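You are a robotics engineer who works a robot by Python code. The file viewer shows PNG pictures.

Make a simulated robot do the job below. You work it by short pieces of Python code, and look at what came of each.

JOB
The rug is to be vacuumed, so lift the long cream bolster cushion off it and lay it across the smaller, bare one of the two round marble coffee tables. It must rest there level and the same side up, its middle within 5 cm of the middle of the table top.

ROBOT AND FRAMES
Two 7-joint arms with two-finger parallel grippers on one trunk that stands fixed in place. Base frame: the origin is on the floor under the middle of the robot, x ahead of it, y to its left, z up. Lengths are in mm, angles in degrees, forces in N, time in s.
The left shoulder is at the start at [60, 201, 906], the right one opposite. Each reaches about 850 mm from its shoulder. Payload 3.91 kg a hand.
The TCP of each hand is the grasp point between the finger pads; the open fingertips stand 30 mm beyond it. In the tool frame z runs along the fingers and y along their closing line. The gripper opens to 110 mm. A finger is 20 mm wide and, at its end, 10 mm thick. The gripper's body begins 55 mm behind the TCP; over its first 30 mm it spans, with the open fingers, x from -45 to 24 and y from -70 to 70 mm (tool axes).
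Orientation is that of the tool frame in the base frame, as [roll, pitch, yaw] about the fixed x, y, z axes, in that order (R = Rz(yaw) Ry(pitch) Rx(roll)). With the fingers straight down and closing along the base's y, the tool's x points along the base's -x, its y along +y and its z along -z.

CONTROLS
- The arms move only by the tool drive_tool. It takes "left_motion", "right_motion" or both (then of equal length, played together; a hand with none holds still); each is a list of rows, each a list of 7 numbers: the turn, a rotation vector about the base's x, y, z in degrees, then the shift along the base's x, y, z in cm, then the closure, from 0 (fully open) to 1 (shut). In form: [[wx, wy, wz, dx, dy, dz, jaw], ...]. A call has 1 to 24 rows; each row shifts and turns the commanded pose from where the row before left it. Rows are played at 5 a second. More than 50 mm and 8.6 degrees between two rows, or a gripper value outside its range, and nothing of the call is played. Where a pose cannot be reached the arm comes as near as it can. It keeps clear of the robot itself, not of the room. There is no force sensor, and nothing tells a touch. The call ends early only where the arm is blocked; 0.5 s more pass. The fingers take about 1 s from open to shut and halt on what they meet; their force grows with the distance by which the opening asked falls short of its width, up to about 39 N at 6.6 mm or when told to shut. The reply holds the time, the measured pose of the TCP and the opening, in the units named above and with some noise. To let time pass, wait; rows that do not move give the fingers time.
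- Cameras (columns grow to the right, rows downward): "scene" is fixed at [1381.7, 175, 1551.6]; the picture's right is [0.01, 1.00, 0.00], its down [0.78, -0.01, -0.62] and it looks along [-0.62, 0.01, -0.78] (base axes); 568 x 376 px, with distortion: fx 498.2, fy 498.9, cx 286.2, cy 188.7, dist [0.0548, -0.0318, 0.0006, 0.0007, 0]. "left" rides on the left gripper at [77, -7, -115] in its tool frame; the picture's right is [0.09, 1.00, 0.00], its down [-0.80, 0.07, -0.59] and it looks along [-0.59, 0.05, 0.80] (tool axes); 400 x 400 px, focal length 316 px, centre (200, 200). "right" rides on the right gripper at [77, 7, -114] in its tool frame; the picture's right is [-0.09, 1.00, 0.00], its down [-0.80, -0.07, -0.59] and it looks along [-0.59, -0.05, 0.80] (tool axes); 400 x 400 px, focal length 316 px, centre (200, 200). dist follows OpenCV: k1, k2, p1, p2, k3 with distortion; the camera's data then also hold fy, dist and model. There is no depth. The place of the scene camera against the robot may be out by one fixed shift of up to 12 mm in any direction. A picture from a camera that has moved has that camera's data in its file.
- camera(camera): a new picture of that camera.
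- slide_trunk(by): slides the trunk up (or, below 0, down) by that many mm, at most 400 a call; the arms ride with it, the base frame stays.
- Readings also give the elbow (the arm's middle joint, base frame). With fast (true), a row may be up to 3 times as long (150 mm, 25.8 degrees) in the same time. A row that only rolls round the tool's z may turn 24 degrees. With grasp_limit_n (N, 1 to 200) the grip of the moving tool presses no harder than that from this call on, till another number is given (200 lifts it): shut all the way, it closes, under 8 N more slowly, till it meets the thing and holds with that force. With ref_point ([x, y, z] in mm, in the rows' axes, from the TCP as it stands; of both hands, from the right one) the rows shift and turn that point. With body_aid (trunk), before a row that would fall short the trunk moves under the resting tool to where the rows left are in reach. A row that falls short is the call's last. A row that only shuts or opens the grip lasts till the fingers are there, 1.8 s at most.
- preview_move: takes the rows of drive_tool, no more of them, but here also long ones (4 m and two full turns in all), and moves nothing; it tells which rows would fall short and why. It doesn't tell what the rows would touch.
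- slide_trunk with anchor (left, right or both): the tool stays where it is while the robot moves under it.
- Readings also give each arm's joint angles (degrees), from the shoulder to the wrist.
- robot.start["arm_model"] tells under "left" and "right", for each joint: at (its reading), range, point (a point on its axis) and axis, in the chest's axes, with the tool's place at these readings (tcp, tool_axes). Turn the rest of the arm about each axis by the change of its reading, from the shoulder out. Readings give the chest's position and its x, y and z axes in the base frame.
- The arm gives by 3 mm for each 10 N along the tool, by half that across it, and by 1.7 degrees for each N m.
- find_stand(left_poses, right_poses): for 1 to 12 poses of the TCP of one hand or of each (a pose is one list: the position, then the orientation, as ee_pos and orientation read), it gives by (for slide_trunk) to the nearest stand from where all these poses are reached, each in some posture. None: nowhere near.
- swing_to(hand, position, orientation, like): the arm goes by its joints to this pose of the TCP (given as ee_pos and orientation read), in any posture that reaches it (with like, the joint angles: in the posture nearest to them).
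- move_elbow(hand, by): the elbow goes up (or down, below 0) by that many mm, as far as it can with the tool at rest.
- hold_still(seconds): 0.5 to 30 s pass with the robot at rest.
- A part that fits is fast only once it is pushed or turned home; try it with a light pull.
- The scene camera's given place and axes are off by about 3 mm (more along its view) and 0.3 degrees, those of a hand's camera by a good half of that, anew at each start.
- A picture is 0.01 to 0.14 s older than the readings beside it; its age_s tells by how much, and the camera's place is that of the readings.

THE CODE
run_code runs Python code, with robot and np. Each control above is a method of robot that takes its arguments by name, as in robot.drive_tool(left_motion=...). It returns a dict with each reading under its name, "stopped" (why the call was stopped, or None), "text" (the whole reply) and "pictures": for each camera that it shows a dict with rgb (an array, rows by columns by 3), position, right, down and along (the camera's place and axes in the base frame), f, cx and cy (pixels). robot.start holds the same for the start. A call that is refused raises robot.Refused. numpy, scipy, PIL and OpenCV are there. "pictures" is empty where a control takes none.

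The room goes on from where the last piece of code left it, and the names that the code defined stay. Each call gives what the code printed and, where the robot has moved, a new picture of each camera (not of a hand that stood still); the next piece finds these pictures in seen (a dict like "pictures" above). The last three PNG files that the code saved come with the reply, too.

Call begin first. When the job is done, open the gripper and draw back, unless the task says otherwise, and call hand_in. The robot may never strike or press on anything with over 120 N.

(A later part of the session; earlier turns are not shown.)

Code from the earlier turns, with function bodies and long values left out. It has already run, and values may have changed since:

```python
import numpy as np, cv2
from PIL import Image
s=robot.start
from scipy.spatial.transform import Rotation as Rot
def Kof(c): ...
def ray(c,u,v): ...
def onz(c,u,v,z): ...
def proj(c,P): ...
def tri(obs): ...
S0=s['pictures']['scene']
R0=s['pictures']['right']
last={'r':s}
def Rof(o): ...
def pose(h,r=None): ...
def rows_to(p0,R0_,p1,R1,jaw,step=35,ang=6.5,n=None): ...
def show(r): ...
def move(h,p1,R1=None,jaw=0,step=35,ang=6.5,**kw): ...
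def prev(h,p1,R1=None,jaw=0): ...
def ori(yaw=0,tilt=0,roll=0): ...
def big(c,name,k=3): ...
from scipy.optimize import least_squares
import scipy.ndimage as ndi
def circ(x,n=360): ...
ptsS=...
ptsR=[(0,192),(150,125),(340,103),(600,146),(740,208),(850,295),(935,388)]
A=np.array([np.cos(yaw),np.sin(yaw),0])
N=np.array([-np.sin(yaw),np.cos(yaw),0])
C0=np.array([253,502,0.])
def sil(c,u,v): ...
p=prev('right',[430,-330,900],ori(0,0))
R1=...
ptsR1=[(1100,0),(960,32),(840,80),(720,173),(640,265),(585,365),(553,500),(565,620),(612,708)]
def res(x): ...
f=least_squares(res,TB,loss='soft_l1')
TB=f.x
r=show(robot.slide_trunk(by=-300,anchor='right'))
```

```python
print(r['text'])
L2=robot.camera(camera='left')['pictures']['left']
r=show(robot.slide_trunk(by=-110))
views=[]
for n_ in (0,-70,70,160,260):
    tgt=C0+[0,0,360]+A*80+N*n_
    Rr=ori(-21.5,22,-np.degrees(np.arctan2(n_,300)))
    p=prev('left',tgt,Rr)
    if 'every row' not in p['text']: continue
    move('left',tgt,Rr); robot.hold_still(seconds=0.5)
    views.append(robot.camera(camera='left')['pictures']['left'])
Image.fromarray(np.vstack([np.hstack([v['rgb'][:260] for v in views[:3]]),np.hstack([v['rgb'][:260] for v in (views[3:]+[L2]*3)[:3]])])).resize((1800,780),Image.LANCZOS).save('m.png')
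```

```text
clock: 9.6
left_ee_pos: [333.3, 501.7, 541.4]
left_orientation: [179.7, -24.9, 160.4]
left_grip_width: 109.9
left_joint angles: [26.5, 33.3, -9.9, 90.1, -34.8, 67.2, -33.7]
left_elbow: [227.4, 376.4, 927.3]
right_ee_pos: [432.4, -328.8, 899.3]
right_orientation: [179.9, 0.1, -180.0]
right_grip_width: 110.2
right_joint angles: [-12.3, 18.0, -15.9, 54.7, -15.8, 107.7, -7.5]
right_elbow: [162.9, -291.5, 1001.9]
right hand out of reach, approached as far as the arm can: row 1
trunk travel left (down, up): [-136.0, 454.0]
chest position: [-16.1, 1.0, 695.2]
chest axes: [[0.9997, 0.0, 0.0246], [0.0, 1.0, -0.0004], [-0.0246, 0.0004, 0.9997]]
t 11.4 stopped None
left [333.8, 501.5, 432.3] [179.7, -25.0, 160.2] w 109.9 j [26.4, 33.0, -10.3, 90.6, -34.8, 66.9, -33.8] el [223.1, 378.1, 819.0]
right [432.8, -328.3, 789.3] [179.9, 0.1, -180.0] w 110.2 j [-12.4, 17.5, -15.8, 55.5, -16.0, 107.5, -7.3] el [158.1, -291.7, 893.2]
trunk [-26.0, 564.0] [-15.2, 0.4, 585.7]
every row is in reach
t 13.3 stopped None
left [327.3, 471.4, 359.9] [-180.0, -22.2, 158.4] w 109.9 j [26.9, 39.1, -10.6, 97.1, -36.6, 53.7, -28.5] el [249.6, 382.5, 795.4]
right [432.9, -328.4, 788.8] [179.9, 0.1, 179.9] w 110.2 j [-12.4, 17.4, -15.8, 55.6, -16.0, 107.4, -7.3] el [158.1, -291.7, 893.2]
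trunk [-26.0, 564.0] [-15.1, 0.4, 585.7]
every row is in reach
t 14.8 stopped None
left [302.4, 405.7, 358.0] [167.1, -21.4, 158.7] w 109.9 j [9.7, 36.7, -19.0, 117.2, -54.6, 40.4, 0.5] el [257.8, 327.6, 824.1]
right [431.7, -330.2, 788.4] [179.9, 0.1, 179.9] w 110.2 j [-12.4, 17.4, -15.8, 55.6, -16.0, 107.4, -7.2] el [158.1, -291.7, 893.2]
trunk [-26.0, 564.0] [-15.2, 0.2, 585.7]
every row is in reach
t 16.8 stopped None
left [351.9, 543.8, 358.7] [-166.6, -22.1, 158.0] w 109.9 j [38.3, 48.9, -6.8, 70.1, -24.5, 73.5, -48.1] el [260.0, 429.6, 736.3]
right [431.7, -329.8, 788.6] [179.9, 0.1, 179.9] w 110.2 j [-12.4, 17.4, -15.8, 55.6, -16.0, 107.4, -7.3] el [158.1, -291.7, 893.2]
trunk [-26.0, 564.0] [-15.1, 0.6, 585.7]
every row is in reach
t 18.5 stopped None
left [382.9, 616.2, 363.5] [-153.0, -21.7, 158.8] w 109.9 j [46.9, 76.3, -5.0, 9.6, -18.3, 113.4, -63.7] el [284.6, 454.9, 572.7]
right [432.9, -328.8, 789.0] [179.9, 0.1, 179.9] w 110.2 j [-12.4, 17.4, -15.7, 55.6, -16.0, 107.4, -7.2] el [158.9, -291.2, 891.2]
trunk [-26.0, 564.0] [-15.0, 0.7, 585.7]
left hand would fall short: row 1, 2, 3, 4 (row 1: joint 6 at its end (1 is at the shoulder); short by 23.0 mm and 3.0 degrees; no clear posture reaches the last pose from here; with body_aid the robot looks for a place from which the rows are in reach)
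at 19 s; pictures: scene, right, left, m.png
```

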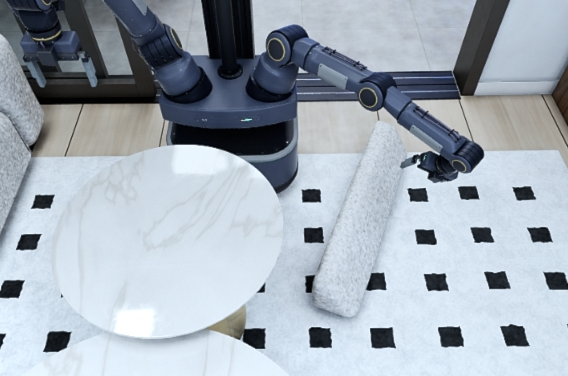

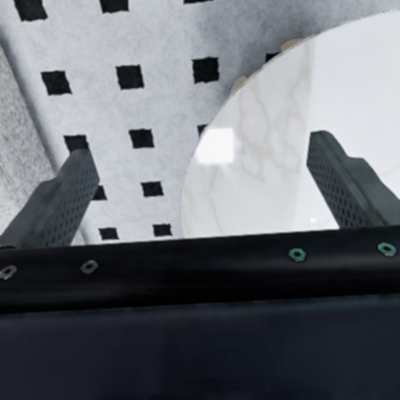

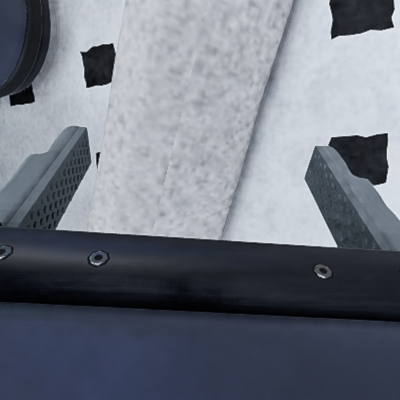

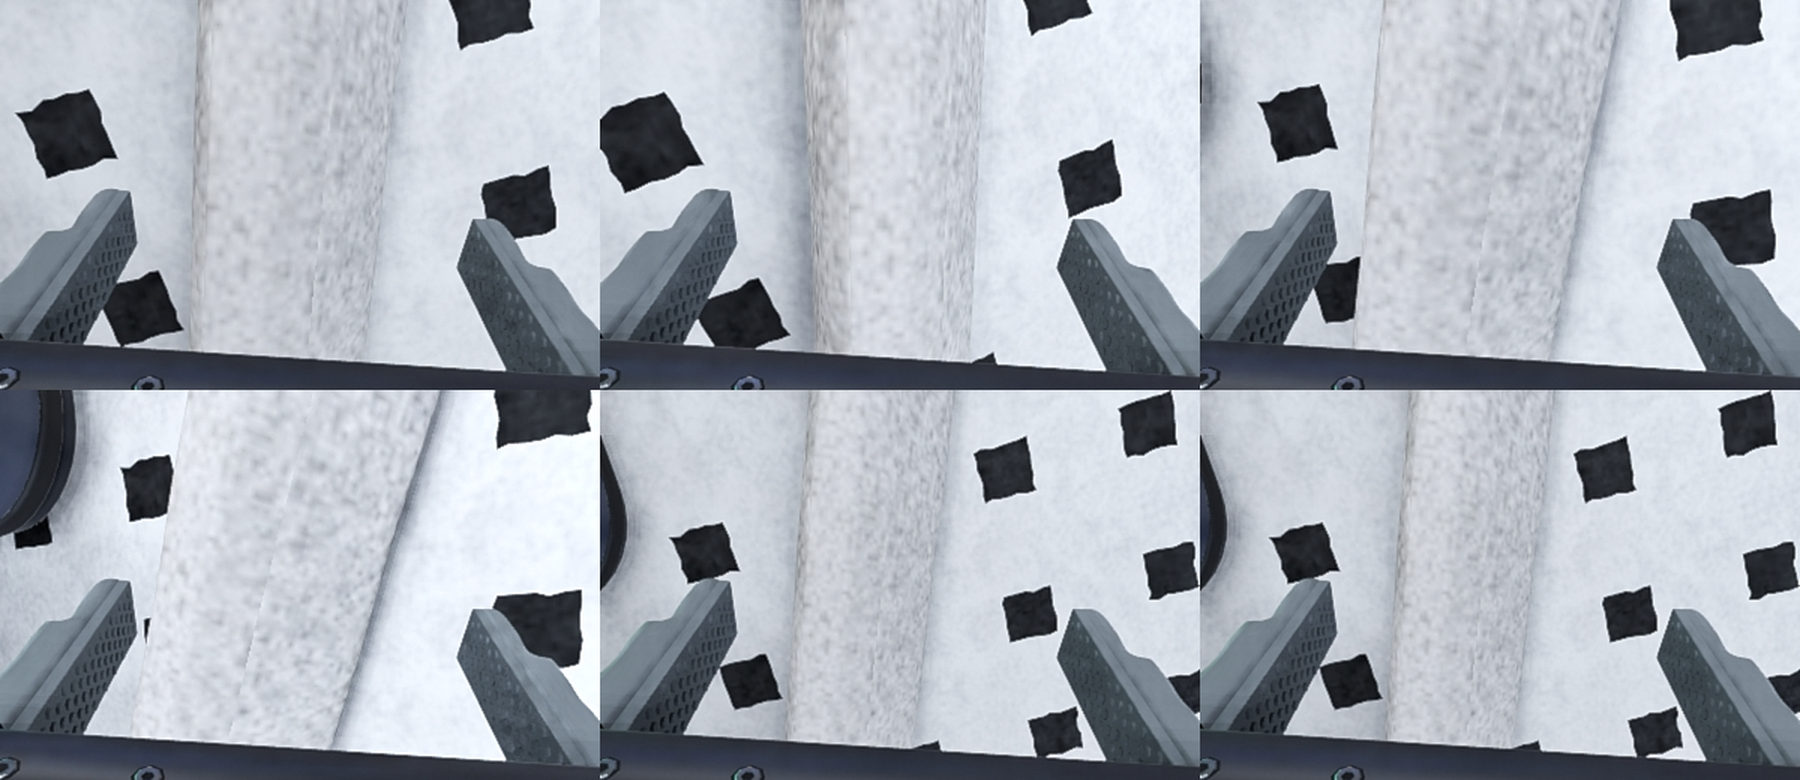

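```python
def gray(c): 
    g=cv2.cvtColor(c['rgb'],cv2.COLOR_RGB2GRAY).astype(np.float32)
    return ndi.gaussian_filter(g,0.7)-ndi.gaussian_filter(g,5)
G=[gray(v) for v in views]
ns=np.arange(-120,121,1.5);zs=np.arange(0,230,1.5);as_=np.arange(-20,150,1.5)
def samp(i,da=0):
    c=views[i]
    P=C0+ns[None,:,None,None]*N+zs[:,None,None,None]*np.array([0,0,1.])+(as_[None,None,:,None]+da)*A
    R=np.array([c['right'],c['down'],c['along']]);Q=(P-c['position'])@R.T
    u=Q[...,0]/Q[...,2]*c['f']+c['cx']-.5;v=Q[...,1]/Q[...,2]*c['f']+c['cy']-.5
    I=ndi.map_coordinates(G[i],[v,u],order=1,cval=0)
    I[v>228]=0
    return I
V=[samp(i) for i in range(4)]
def ncc(a,b):
    f=lambda x: ndi.uniform_filter1d(x.sum(-1),3,axis=1)
    return f(a*b)/np.sqrt(f(a*a)*f(b*b)+1e-6)
ims=[]
for i,j in ((0,1),(0,2),(2,3)):
    best=np.max([ncc(V[i],np.roll(V[j],k,-1)) for k in (-2,-1,0,1,2)],0)
    ims.append(best)
def drawprof(m):
    im=cv2.resize((np.clip(m,0,1)**2*255).astype(np.uint8)[::-1],None,fx=4,fy=4,interpolation=cv2.INTER_LINEAR)
    im=cv2.cvtColor(im,cv2.COLOR_GRAY2RGB)
    for n_ in range(-100,101,50):
        x=int((n_+120)/1.5*4+2);cv2.line(im,(x,0),(x,im.shape[0]),(0,90,0),1);cv2.putText(im,str(n_),(x,12),0,.4,(255,255,0))
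    for z in range(0,230,50):
        y=int(im.shape[0]-z/1.5*4-2);cv2.line(im,(0,y),(im.shape[1],y),(0,90,0),1);cv2.putText(im,str(z),(0,y),0,.4,(255,255,0))
    return im
Image.fromarray(np.vstack([np.hstack([drawprof(m) for m in ims[:2]]),np.hstack([drawprof(ims[2]),drawprof(np.mean(ims,0))])])).save('p.png')
```

```text
at 19 s; pictures: p.png
```

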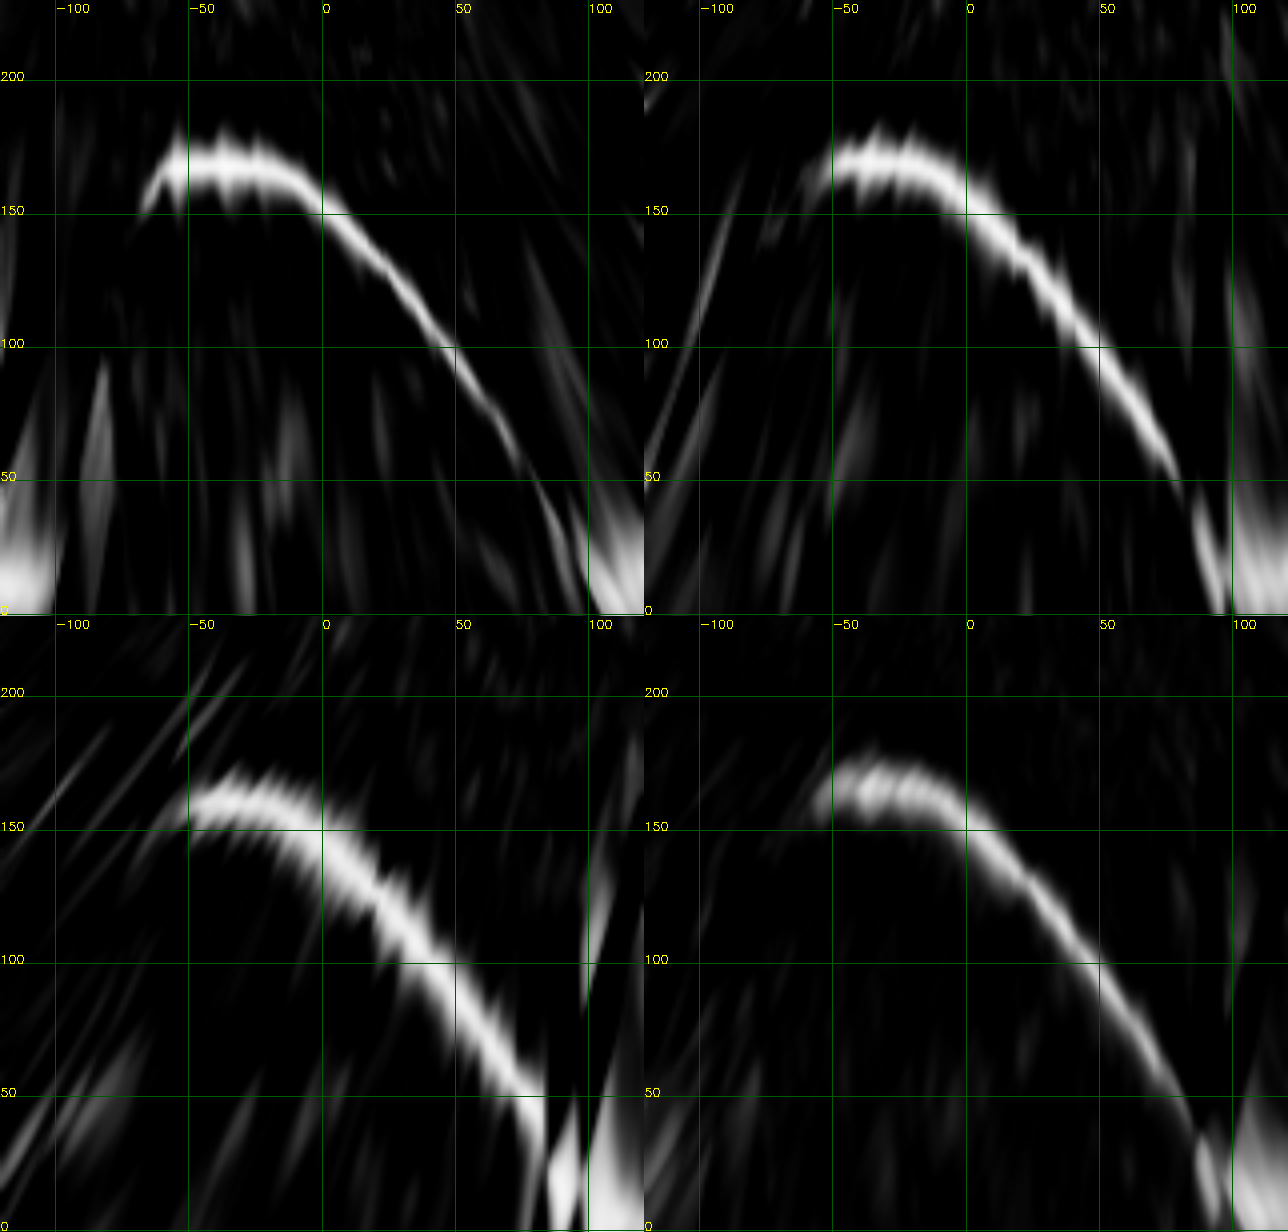

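```python
def look(tgt,Rr,h='left'):
    p=prev(h,tgt,Rr)
    if 'every row' not in p['text']: return None
    move(h,tgt,Rr); last['r']=robot.hold_still(seconds=0.5)
    return robot.camera(camera=h)['pictures'][h]
Z=np.array([0,0,1.])
move('left',C0+360*Z+A*120,ori(-21.5,20))
v5=look(C0+330*Z+A*230-N*120,ori(-21.5,18,20))
v6=look(C0+310*Z+A*230-N*170,ori(-21.5,18,32))
v7=look(C0+350*Z+A*400-N*10,ori(-21.5,12,0))
vs=[v for v in (v5,v6,v7) if v is not None]
Image.fromarray(np.hstack([v['rgb'][:260] for v in vs])).resize((600*len(vs),390),Image.LANCZOS).save('m.png')
```

```text
t 20.6 stopped None
left [367.3, 460.1, 360.0] [-179.5, -20.4, 158.4] w 109.9 j [24.0, 42.2, -10.7, 91.5, -32.3, 55.8, -29.6] el [264.5, 369.0, 786.6]
right [432.9, -329.1, 788.8] [179.9, 0.1, -180.0] w 110.2 j [-12.4, 17.4, -15.8, 55.6, -16.0, 107.4, -7.2] el [157.1, -290.7, 893.2]
trunk [-26.0, 564.0] [-15.1, 0.4, 585.7]
every row is in reach
t 22.2 stopped None
left [418.8, 305.1, 328.5] [160.1, -17.9, 158.7] w 109.9 j [-6.0, 53.7, -16.7, 101.7, -48.6, 45.2, 13.0] el [331.9, 244.2, 781.1]
right [432.8, -330.2, 786.5] [179.8, 0.1, 179.9] w 110.2 j [-12.4, 17.4, -15.7, 55.5, -16.0, 107.4, -7.3] el [157.1, -290.7, 893.2]
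trunk [-26.0, 564.0] [-15.0, 0.1, 585.3]
every row is in reach
t 24.1 stopped None
left [408.1, 258.8, 308.7] [148.1, -18.0, 158.3] w 109.9 j [-20.5, 63.5, -22.2, 105.7, -56.1, 43.2, 33.2] el [343.1, 154.8, 761.0]
right [432.8, -330.5, 786.4] [179.8, 0.1, 179.9] w 110.2 j [-12.4, 17.4, -15.7, 55.5, -16.0, 107.4, -7.3] el [157.1, -290.7, 893.2]
trunk [-26.0, 564.0] [-15.0, -0.1, 585.3]
every row is in reach
t 26.5 stopped None
left [620.9, 348.6, 350.8] [-180.0, -12.2, 158.6] w 109.9 j [12.9, 76.5, 0.2, 28.6, -26.6, 83.7, -26.9] el [378.3, 295.9, 630.1]
right [432.9, -330.0, 786.7] [179.8, 0.1, 179.9] w 110.2 j [-12.4, 17.3, -15.7, 55.6, -16.1, 107.4, -7.2] el [154.9, -290.8, 889.7]
trunk [-26.0, 564.0] [-14.7, 0.2, 585.3]
at 27 s; pictures: scene, left, m.png
```

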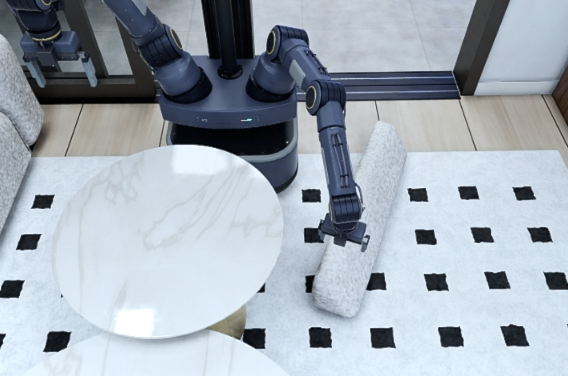

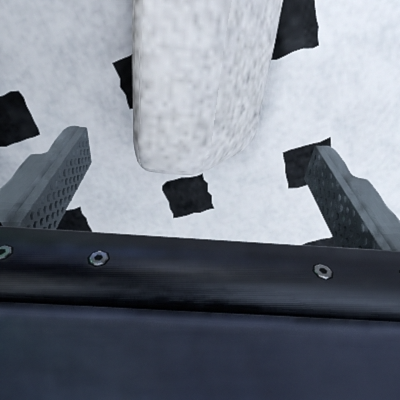

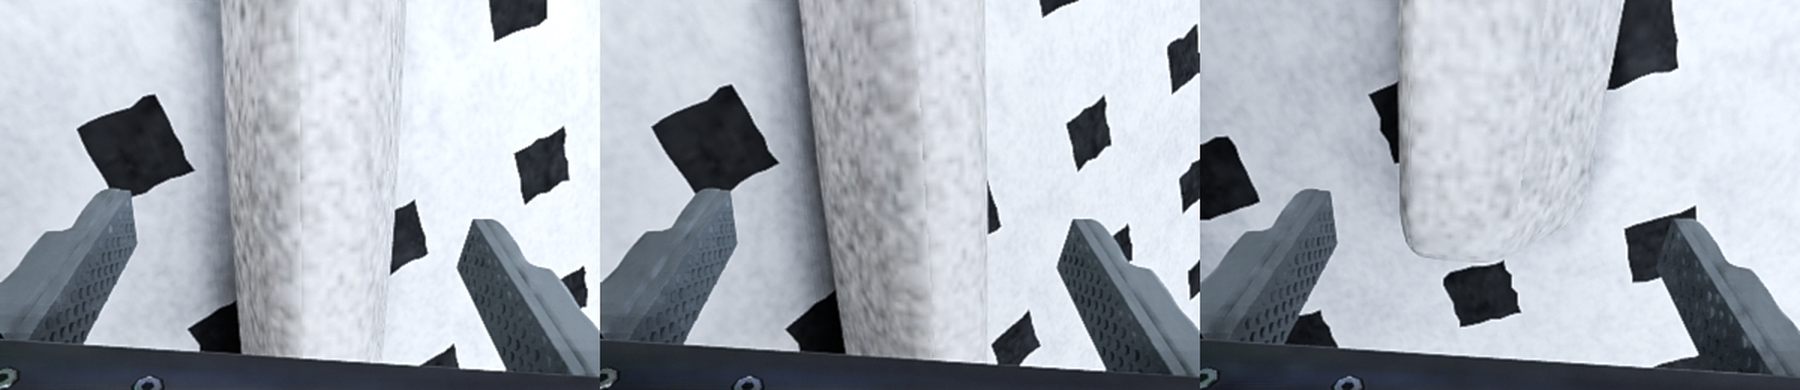

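```python
move('left',C0+360*Z+A*100,ori(-21.5,20))
v8=look(C0+350*Z-A*240-N*10,ori(-21.5,28,0))
views+= [v5,v6]; G=[gray(v) for v in views]
as_=np.arange(150,300,1.5)
V5,V6=samp(4),samp(5)
m56=np.max([ncc(V5,np.roll(V6,k,-1)) for k in (-2,-1,0,1,2)],0)
Image.fromarray(np.hstack([drawprof(m56),drawprof(np.maximum(m56,np.mean(ims[:2],0)))])).save('p.png')
Image.fromarray(np.hstack([v['rgb'][:260] for v in (v7,v8) if v is not None])).resize((2000,650),Image.LANCZOS).save('m.png')
```

```text
t 29.7 stopped None
left [346.1, 462.7, 362.9] [-179.8, -20.2, 158.4] w 109.9 j [26.8, 39.3, -8.3, 95.7, -35.8, 54.4, -27.8] el [250.4, 380.2, 794.8]
right [432.9, -329.7, 786.7] [179.9, 0.1, 179.9] w 110.2 j [-12.4, 17.5, -15.7, 55.3, -16.0, 107.6, -7.3] el [159.2, -292.8, 893.4]
trunk [-26.0, 564.0] [-14.8, -0.5, 584.3]
every row is in reach
t 32.8 stopped None
left [26.7, 584.2, 346.6] [179.7, -28.0, 158.3] w 109.9 j [58.1, 28.8, -25.6, 113.3, -54.5, 25.9, -48.1] el [145.9, 434.4, 810.7]
right [433.2, -329.8, 788.4] [179.9, 0.1, 179.9] w 110.2 j [-12.3, 17.6, -15.8, 55.4, -16.0, 107.5, -7.3] el [160.7, -289.6, 892.2]
trunk [-26.0, 564.0] [-15.2, -0.3, 584.8]
at 33 s; pictures: scene, left, p.png, m.png
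```

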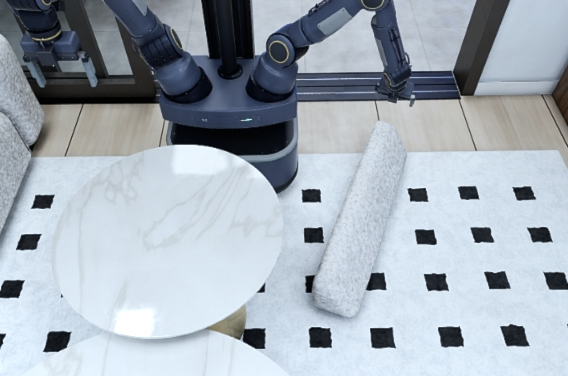

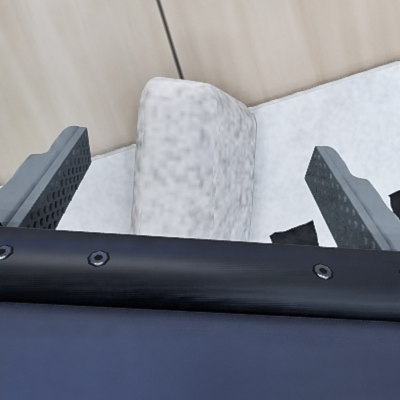

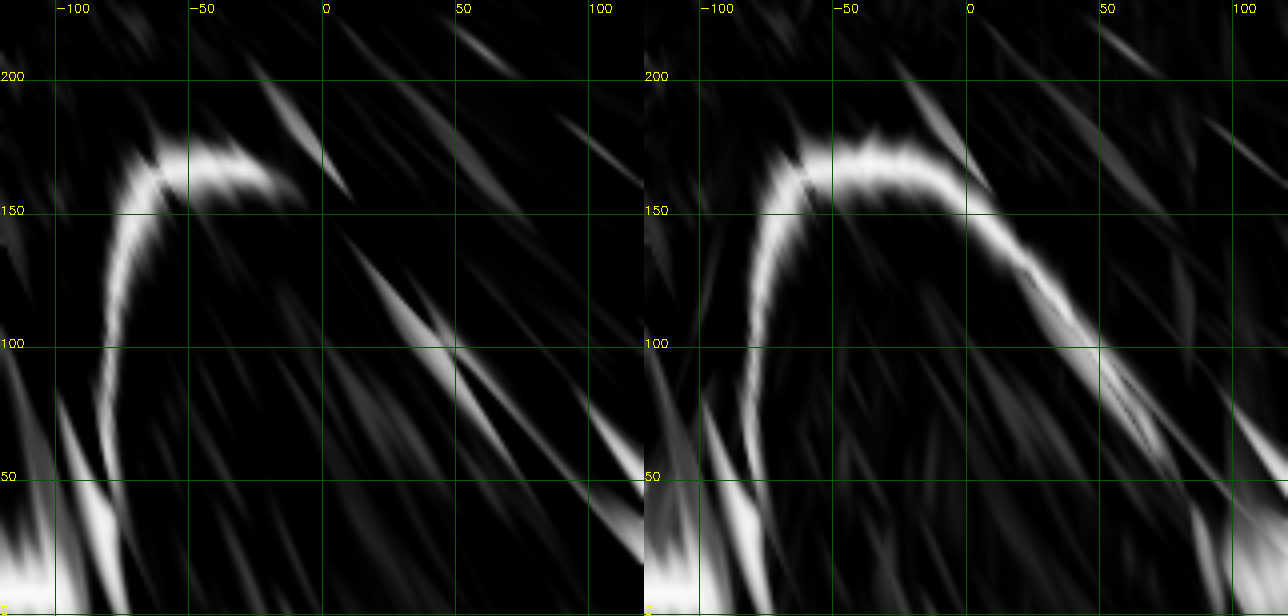

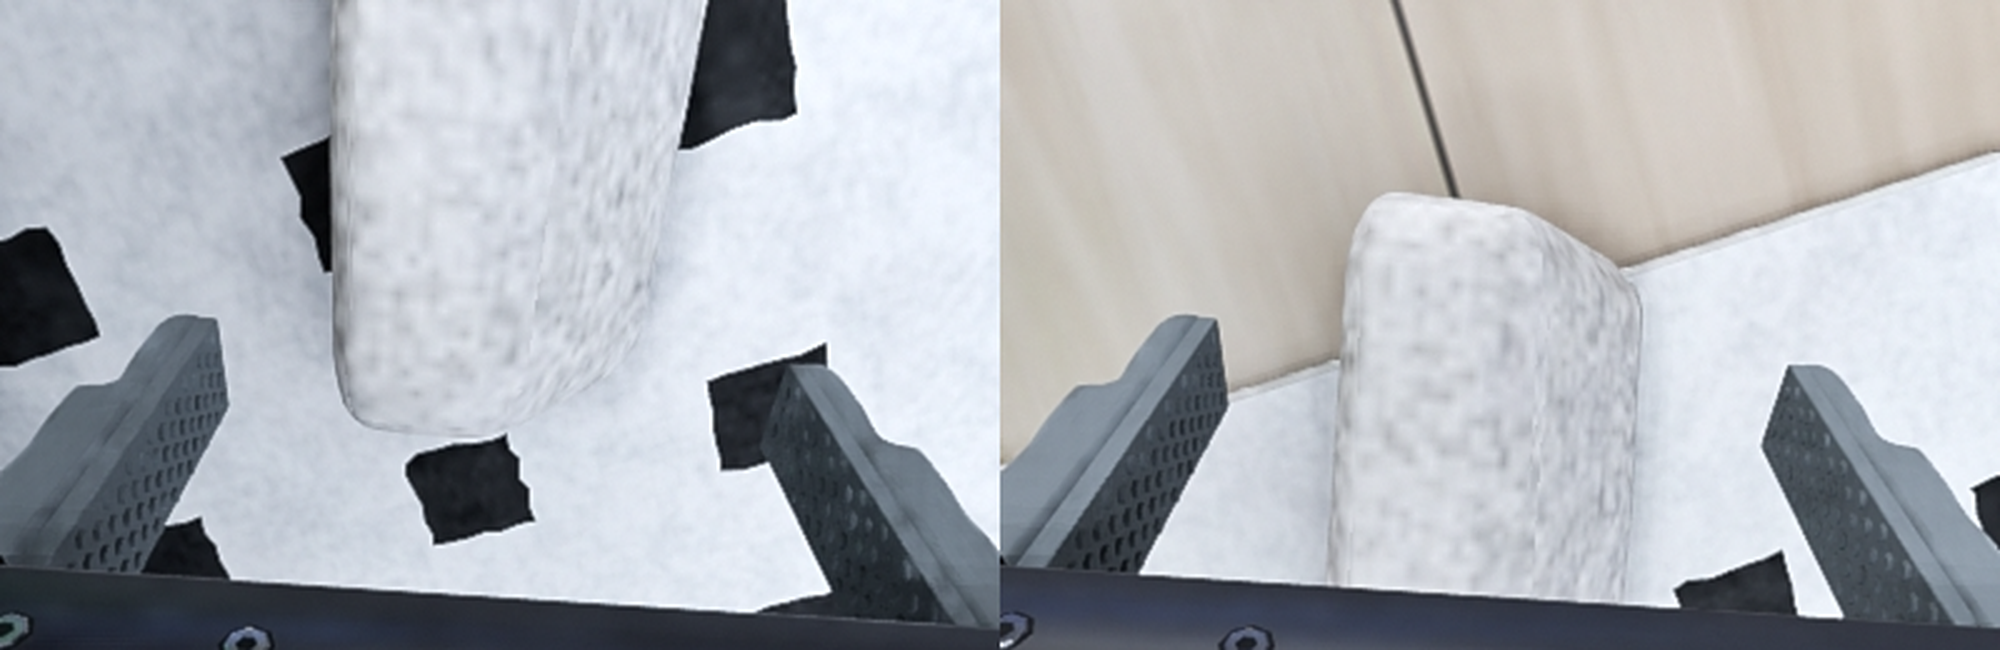

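```python
def an(P): return np.round([(P-C0)@A,(P-C0)@N,P[2]],1)
for nm,c,pp,off in (('far',v7,[(380,430,150),(450,436,150),(520,418,120),(610,375,40)],0),('near',v8,[(1400,192,150),(1460,199,150),(1515,209,140),(1570,238,90),(1630,277,40)],1000)):
    print(nm,an(c['position']))
    for u,v,z in pp: print('  ',an(onz(c,(u-off)/2.5,v/2.5,z)),an(onz(c,(u-off)/2.5,v/2.5,z-20)))
prof=np.array([(-70,12),(-79,25),(-82,50),(-81,80),(-78,110),(-76,130),(-73,148),(-67,160),(-58,167),(-45,169),(-30,168),(-15,163),(0,152),(20,132),(35,115),(50,95),(65,72),(80,47),(86,30),(80,15),(70,12)],float)
from scipy.interpolate import interp1d
d=np.r_[0,np.cumsum(np.linalg.norm(np.diff(prof,axis=0),axis=1))]
pf=interp1d(d,prof,axis=0)(np.linspace(0,d[-1],1500))
M=cv2.moments(prof.astype(np.float32));print('centroid',M['m10']/M['m00'],M['m01']/M['m00'],'area',M['m00'])
for th in (10,15,20,25,30):
    t=np.radians(th);e=np.array([np.cos(t),np.sin(t)]);up=np.array([-np.sin(t),np.cos(t)])
    h=pf@up;x=pf@e;top=h.max()
    for dep in (40,45,50,55,60):
        m=h>top-dep;il=np.argmin(np.where(m,x,1e9));ir=np.argmax(np.where(m,x,-1e9))
        def nrm(i):
            tt=pf[i+25]-pf[i-25];return np.degrees(np.arctan2(tt@e,tt@up))
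        mid=(x[il]+x[ir])/2*e+(top-dep)*up
        print(th,dep,'w',round(x[ir]-x[il],1),'mid',np.round(mid,1),'L',np.round(pf[il]),round(nrm(il)),'R',np.round(pf[ir]),round(180-nrm(ir)))
```

```text
far [347.3 -16.6 477.9]
   [466.  -51.9 150. ] [473.2 -54.  130. ]
   [466.2 -21.3 150. ] [473.4 -21.6 130. ]
   [465.2  10.8 120. ] [471.8  12.3 100. ]
   [461.7  65.3  40. ] [466.9  69.1  20. ]
near [-255.   -14.   485.2]
   [-328.   -44.5  150. ] [-332.3  -46.3  130. ]
   [-327.3  -20.2  150. ] [-331.7  -20.6  130. ]
   [-327.5    2.8  140. ] [-331.7    3.8  120. ]
   [-326.8   32.8   90. ] [-330.5   35.2   70. ]
   [-318.1   73.6   40. ] [-320.9   77.6   20. ]
centroid -11.103302621278205 77.7311705852496 area 19373.5
10 40 w 91.0 mid [-31.8 131. ] L [-77. 123.] 16 R [ 13. 139.] 35
10 45 w 96.0 mid [-29.9 126.3] L [-77. 118.] 16 R [ 17. 135.] 34
10 50 w 100.7 mid [-28.1 121.5] L [-78. 113.] 16 R [ 21. 130.] 33
10 55 w 105.2 mid [-26.4 116.7] L [-78. 108.] 16 R [ 25. 126.] 31
10 60 w 109.6 mid [-24.8 111.9] L [-79. 102.] 16 R [ 29. 122.] 31
15 40 w 88.4 mid [-34.2 132. ] L [-77. 121.] 21 R [  8. 144.] 30
15 45 w 93.3 mid [-32.4 127.3] L [-77. 115.] 21 R [ 13. 139.] 30
15 50 w 98.0 mid [-30.7 122.5] L [-78. 110.] 21 R [ 17. 135.] 29
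15 55 w 102.7 mid [-28.9 117.8] L [-79. 105.] 21 R [ 21. 131.] 28
15 60 w 107.0 mid [-27.3 113.1] L [-79.  99.] 21 R [ 24. 127.] 26
20 40 w 87.2 mid [-36.3 132.3] L [-77. 117.] 26 R [  5. 147.] 25
20 45 w 91.9 mid [-34.5 127.6] L [-78. 112.] 26 R [  9. 143.] 25
20 50 w 96.6 mid [-32.9 122.9] L [-78. 106.] 26 R [ 12. 140.] 25
20 55 w 101.4 mid [-31.2 118.2] L [-79. 101.] 26 R [ 16. 136.] 25
20 60 w 106.1 mid [-29.6 113.5] L [-79.  95.] 26 R [ 20. 132.] 23
25 40 w 87.2 mid [-38.1 132.1] L [-78. 114.] 31 R [  1. 151.] 23
25 45 w 92.0 mid [-36.5 127.4] L [-78. 108.] 31 R [  5. 147.] 20
25 50 w 96.7 mid [-34.9 122.6] L [-79. 102.] 31 R [  9. 143.] 20
25 55 w 101.5 mid [-33.3 117.8] L [-79.  97.] 31 R [ 13. 139.] 20
25 60 w 106.3 mid [-31.7 113. ] L [-80.  91.] 31 R [ 16. 136.] 20
30 40 w 88.0 mid [-39.9 131.2] L [-78. 109.] 36 R [ -2. 153.] 21
30 45 w 93.3 mid [-38.2 126.4] L [-79. 103.] 36 R [  2. 150.] 17
30 50 w 98.3 mid [-36.7 121.5] L [-79.  97.] 36 R [  6. 146.] 15
30 55 w 103.2 mid [-35.2 116.6] L [-80.  91.] 36 R [  9. 143.] 15
30 60 w 108.1 mid [-33.7 111.7] L [-81.  85.] 35 R [ 13. 139.] 15
at 33 s; pictures: none, as the robot has not moved
```

```python
th=18;t=np.radians(th)
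UP=-np.sin(t)*N+np.cos(t)*Z
RG=ori(-21.5,0,th)
PG=C0+69*A-29.7*N+116*Z+30*UP
print(PG,RG.as_euler('xyz',degrees=True))
def P6(p,R): return [float(x) for x in list(p)+list(R.as_euler('xyz',degrees=True))]
print(robot.find_stand(left_poses=[P6(PG,RG)])['text'])
for yw in (-21.5,-45,-70,-90):
    n_=np.array([-np.sin(np.radians(yw)),np.cos(np.radians(yw)),0])
    p=np.array([TB[0],TB[1],TB[2]+133])-39*n_
    print(yw,robot.find_stand(left_poses=[P6(p,ori(yw,0,th)),P6(p+100*Z,ori(yw,0,th))])['text'])
move('left',PG+170*UP,RG)
prev('left',PG,RG)
r=move('left',PG+80*UP,RG,step=20)
last['r']=robot.hold_still(seconds=0.5)
v9=robot.camera(camera='left')['pictures']['left'];big(v9,'l.png')
```

```text
[302.91607253 440.45256838 144.53169549] [ 1.62000000e+02 -1.27222187e-14  1.58500000e+02]
by: 0.0
-21.5 by: None
-45 by: None
-70 by: None
-90 by: 300.0
t 36.5 stopped None
left [284.2, 391.4, 307.3] [162.1, -0.2, 158.6] w 109.9 j [-11.8, 57.6, -56.7, 131.7, -43.3, -18.4, 2.6] el [339.2, 207.6, 770.8]
right [432.5, -329.3, 788.5] [179.8, 0.1, 179.9] w 110.2 j [-12.4, 17.5, -15.7, 55.2, -16.0, 107.7, -7.3] el [160.0, -292.1, 889.0]
trunk [-26.0, 564.0] [-14.8, -0.8, 583.8]
every row is in reach
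t 38.0 stopped None
left [293.4, 416.7, 221.7] [162.0, 0.4, 158.7] w 109.9 j [-1.4, 74.6, -52.4, 121.0, -34.9, -27.3, 0.9] el [386.9, 228.8, 666.3]
right [432.5, -329.2, 788.6] [179.8, 0.1, 179.9] w 110.2 j [-12.4, 17.5, -15.7, 55.2, -16.0, 107.7, -7.3] el [160.0, -292.1, 889.0]
trunk [-26.0, 564.0] [-14.7, -0.7, 583.8]
at 39 s; pictures: scene, left, l.png
```

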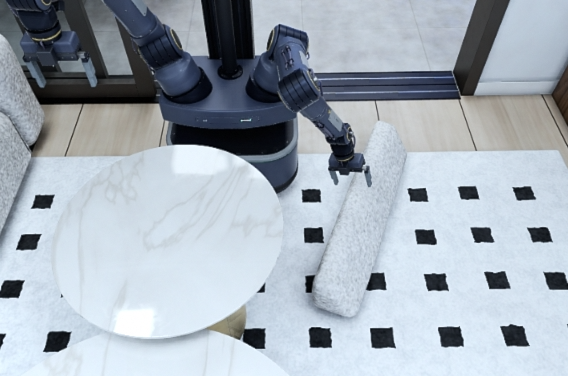

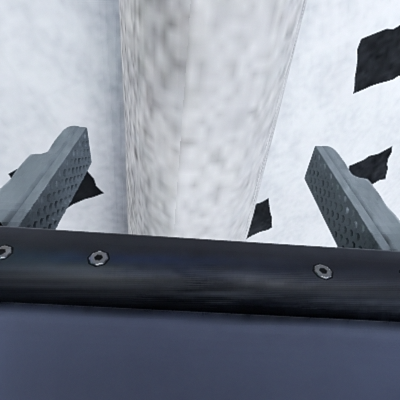

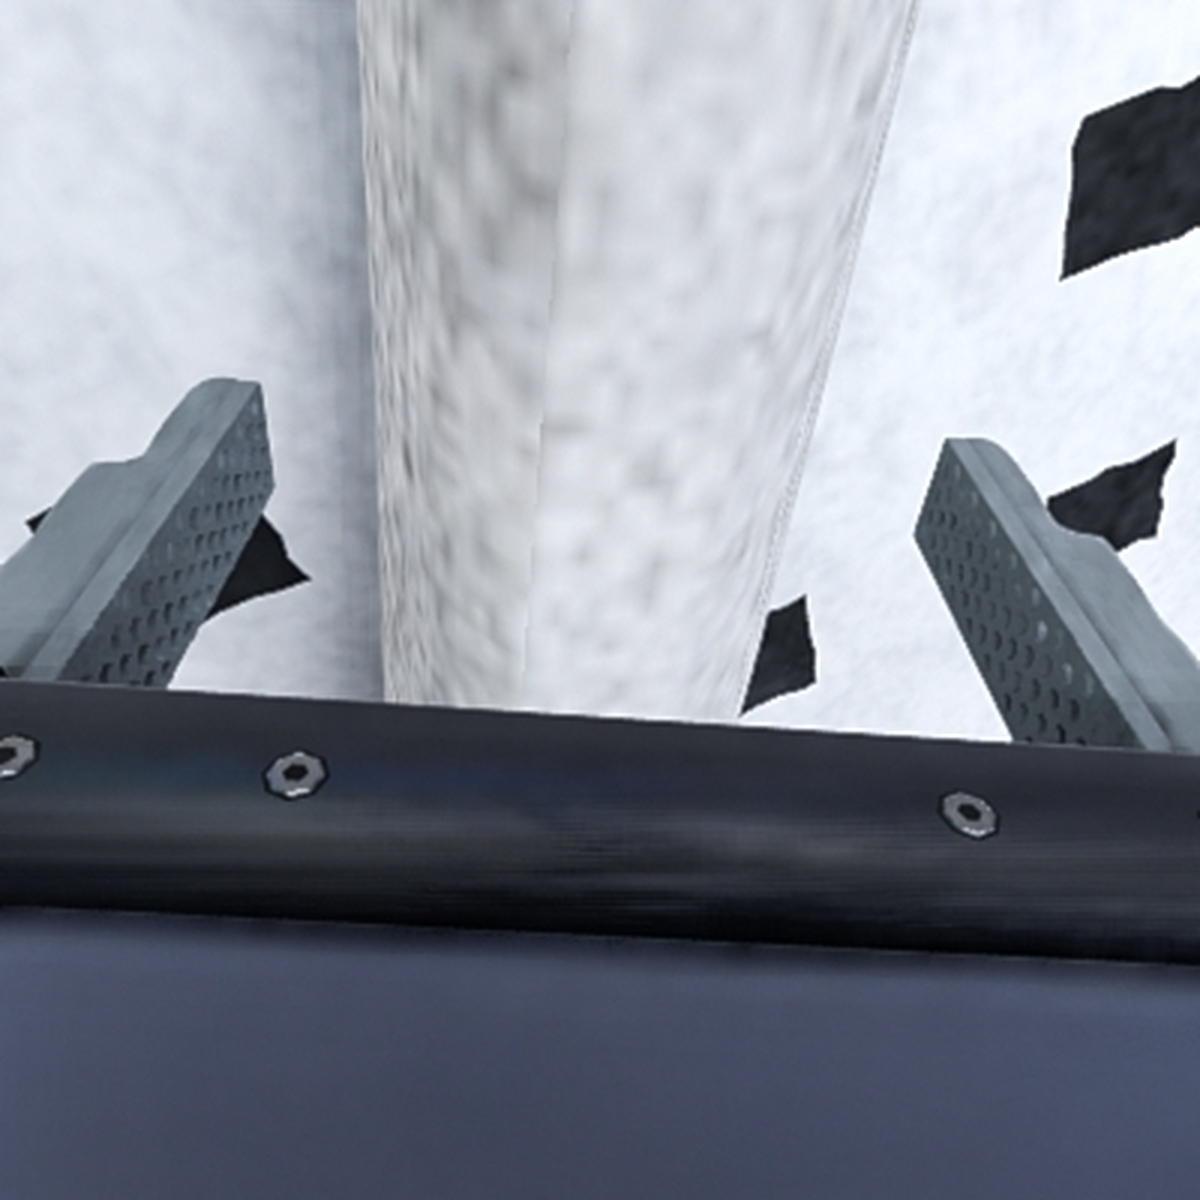

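```python
def placepose(yw,dz=0,dx=0):
    n_=np.array([-np.sin(np.radians(yw)),np.cos(np.radians(yw)),0])
    return np.array([TB[0],TB[1],TB[2]+133+dz])+(-39+dx)*n_,ori(yw,0,th)
for yw in (-70,-80,-90,-100,-115,-130):
    print(yw,[robot.find_stand(left_poses=[P6(*placepose(yw,dz,dx))])['text'] for dz,dx in ((0,0),(80,0),(0,25),(0,50))])
am=s['arm_model']['left']
def fk(q,cp,cax,am=am):
    R=np.eye(3);tt=np.zeros(3);pts=[]
    for i in range(7):
        pts.append(R@np.array(am['point'][i])+tt)
        Ri=Rot.from_rotvec(np.array(am['axis'][i])*np.radians(q[i]-am['at'][i])).as_matrix()
        p=np.array(am['point'][i]);tt=tt+R@(p-Ri@p);R=R@Ri
    Cm=np.array(cax).T
    return Cm@(R@np.array(am['tcp'])+tt)+cp, Cm@R@np.array(am['tool_axes']).T,[Cm@p+cp for p in pts]
rr=last['r'];p,Rm,pts=fk(rr['left_joint angles'],np.array(rr['chest position']),rr['chest axes'])
print(p,rr['left_ee_pos'],Rot.from_matrix(Rm).as_euler('xyz',degrees=True));print(np.round(pts))
```

```text
-70 ['by: None', 'by: None', 'by: None', 'by: None']
-80 ['by: 300.0', 'by: None', 'by: None', 'by: None']
-90 ['by: 200.0', 'by: 300.0', 'by: None', 'by: None']
-100 ['by: 200.0', 'by: 300.0', 'by: None', 'by: None']
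-115 ['by: 200.0', 'by: 300.0', 'by: None', 'by: None']
-130 ['by: 200.0', 'by: 300.0', 'by: None', 'by: None']
[305.61868394 415.22683383 210.4357172 ] [293.9, 415.6, 220.1] [162.43384158  -1.00855854 158.57222323]
[[ 67. 145. 429.]
 [ 67. 200. 581.]
 [165. 207. 606.]
 [393. 223. 667.]
 [359. 265. 583.]
 [286. 356. 406.]
 [293. 377. 339.]]
at 39 s; pictures: scene
```

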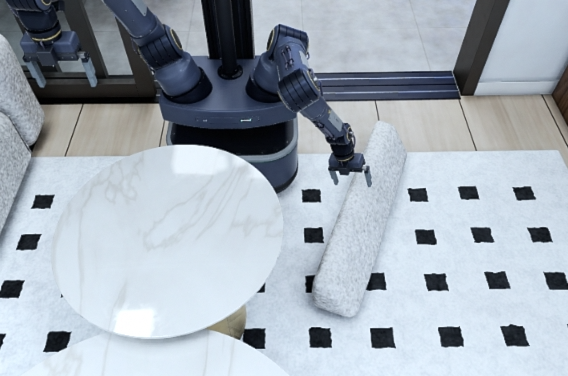

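```python
def overlay(c,name,aa=(49,69,89),k=3):
    im=cv2.resize(c['rgb'],None,fx=k,fy=k,interpolation=cv2.INTER_CUBIC).copy()
    for a in aa:
        P=C0+a*A+pf[::15,0:1]*N+pf[::15,1:2]*Z
        for u,v in proj(c,P): cv2.circle(im,(int(u*k),int(v*k)),2,(255,0,0),-1)
    Image.fromarray(im).save(name)
overlay(v9,'o1.png',aa=(69,))
r=move('left',PG+15*UP,RG,step=12)
last['r']=robot.hold_still(seconds=0.5);show(last['r'])
v10=robot.camera(camera='left')['pictures']['left'];overlay(v10,'o2.png',aa=(69,))
```

```text
t 40.2 stopped None
left [301.2, 436.9, 158.3] [162.2, -0.1, 158.7] w 109.9 j [5.4, 84.0, -50.4, 110.1, -32.9, -27.4, 2.0] el [390.9, 242.7, 603.2]
right [432.7, -329.2, 788.2] [179.8, 0.0, 179.9] w 110.2 j [-12.5, 17.5, -16.0, 55.2, -15.9, 107.7, -7.4] el [160.0, -292.1, 889.0]
trunk [-26.0, 564.0] [-14.6, -0.7, 583.8]
t 40.7 stopped None
left [300.2, 437.5, 158.4] [162.2, -0.1, 158.7] w 109.9 j [5.4, 84.0, -50.4, 110.1, -32.9, -27.5, 2.0] el [390.9, 242.7, 603.2]
right [432.6, -329.2, 788.6] [179.8, 0.0, 179.9] w 110.2 j [-12.5, 17.5, -16.0, 55.3, -15.9, 107.6, -7.4] el [160.0, -292.1, 889.0]
trunk [-26.0, 564.0] [-14.7, -0.7, 584.2]
at 41 s; pictures: scene, left, o1.png, o2.png
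```

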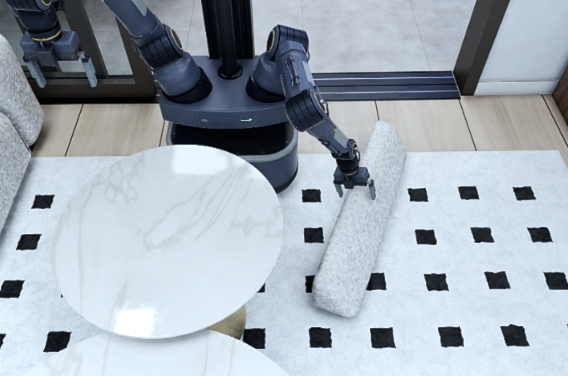

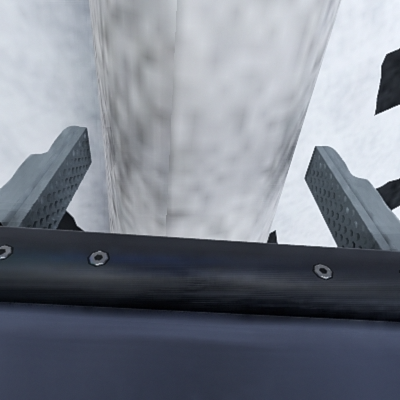

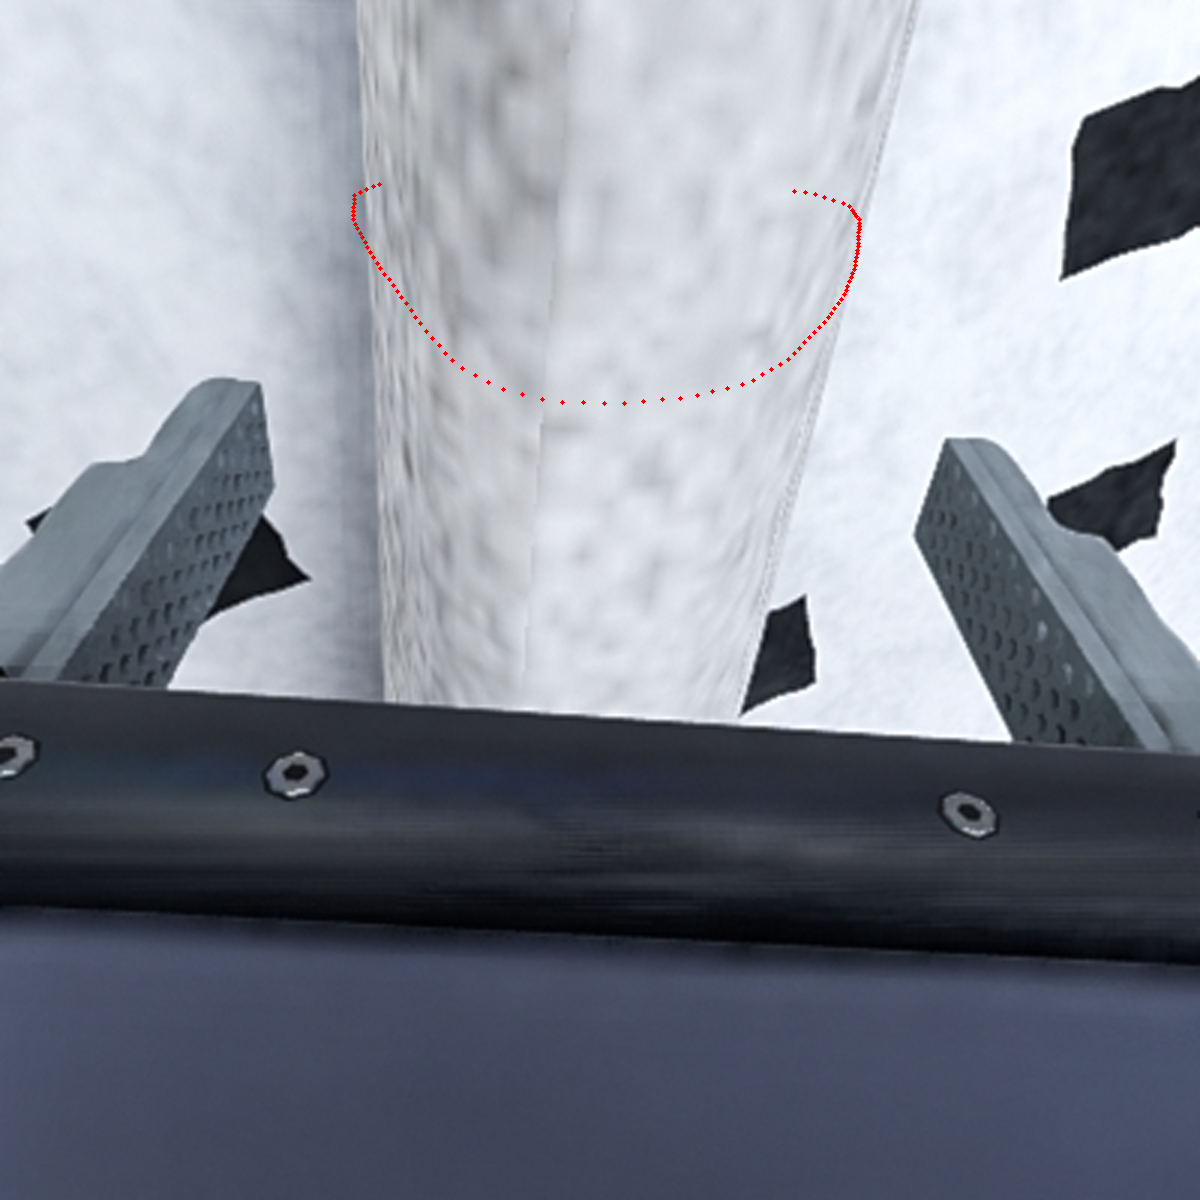

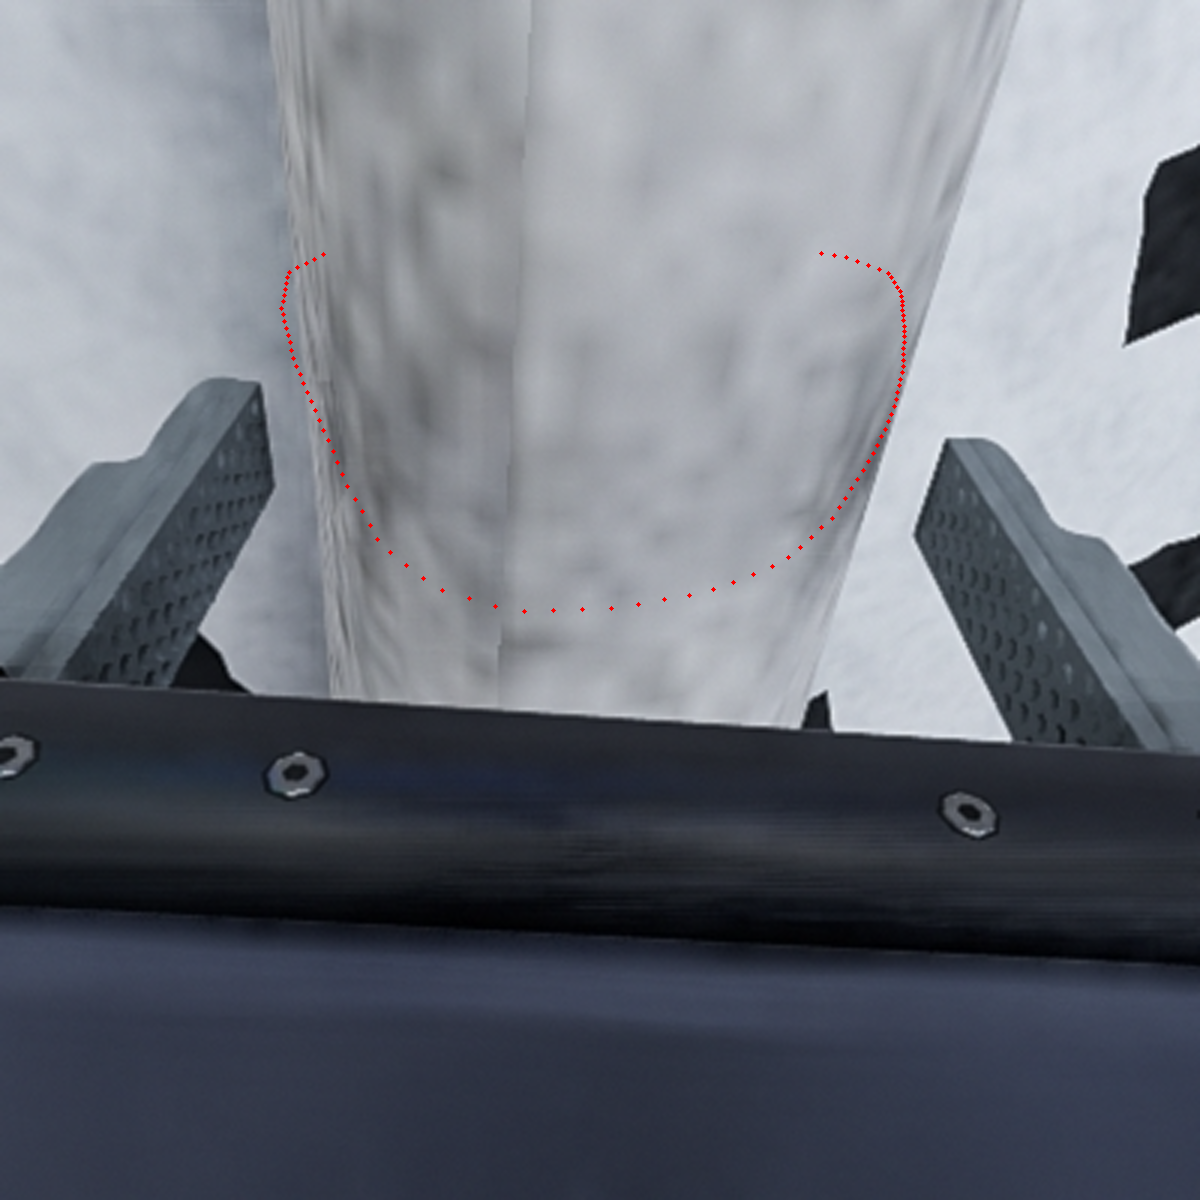

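```python
r=move('left',PG-1.5*UP+0.5*N,RG,step=6)
last['r']=robot.hold_still(seconds=0.5);show(last['r'])
v11=robot.camera(camera='left')['pictures']['left']
r=show(robot.drive_tool(left_motion=[[0,0,0,0,0,0,1]]))
r=show(robot.hold_still(seconds=1))
v12=robot.camera(camera='left')['pictures']['left']
Image.fromarray(np.hstack([v['rgb'][:260] for v in (v11,v12)])).resize((2000,650),Image.LANCZOS).save('m.png')
```

```text
t 41.7 stopped None
left [305.2, 442.6, 144.5] [162.1, -0.1, 158.2] w 109.9 j [6.8, 86.0, -50.0, 107.3, -32.3, -27.2, 1.8] el [394.3, 245.4, 588.1]
right [432.5, -329.2, 788.6] [179.8, 0.1, 179.9] w 110.2 j [-12.5, 17.5, -16.0, 55.3, -15.9, 107.6, -7.3] el [160.0, -292.1, 889.0]
trunk [-26.0, 564.0] [-14.7, -0.7, 584.2]
t 42.2 stopped None
left [305.1, 442.6, 144.4] [162.1, -0.1, 158.2] w 109.9 j [6.8, 86.1, -50.0, 107.3, -32.3, -27.2, 1.8] el [394.3, 245.4, 588.1]
right [432.5, -329.2, 788.6] [179.8, 0.1, 179.9] w 110.2 j [-12.5, 17.5, -16.0, 55.3, -15.9, 107.6, -7.3] el [160.0, -292.1, 889.0]
trunk [-26.0, 564.0] [-14.7, -0.7, 584.2]
t 44.3 stopped None
left [302.7, 439.8, 147.4] [161.7, 0.0, 158.1] w 76.2 j [6.2, 86.4, -50.2, 108.0, -31.2, -28.0, 1.3] el [397.6, 244.3, 588.9]
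right [432.5, -329.3, 788.4] [179.8, 0.1, 179.9] w 110.2 j [-12.5, 17.5, -16.0, 55.3, -15.9, 107.6, -7.3] el [160.0, -292.1, 889.0]
trunk [-26.0, 564.0] [-14.8, -0.9, 584.2]
t 45.3 stopped None
left [302.7, 439.9, 147.4] [161.7, 0.0, 158.1] w 76.2 j [6.1, 86.5, -50.2, 108.0, -31.1, -28.0, 1.3] el [397.6, 244.3, 588.9]
right [432.4, -329.4, 788.5] [179.8, 0.1, 179.9] w 110.2 j [-12.5, 17.5, -16.0, 55.3, -15.9, 107.6, -7.3] el [160.0, -292.1, 889.0]
trunk [-26.0, 564.0] [-14.8, -0.8, 584.2]
at 45 s; pictures: scene, left, m.png
```

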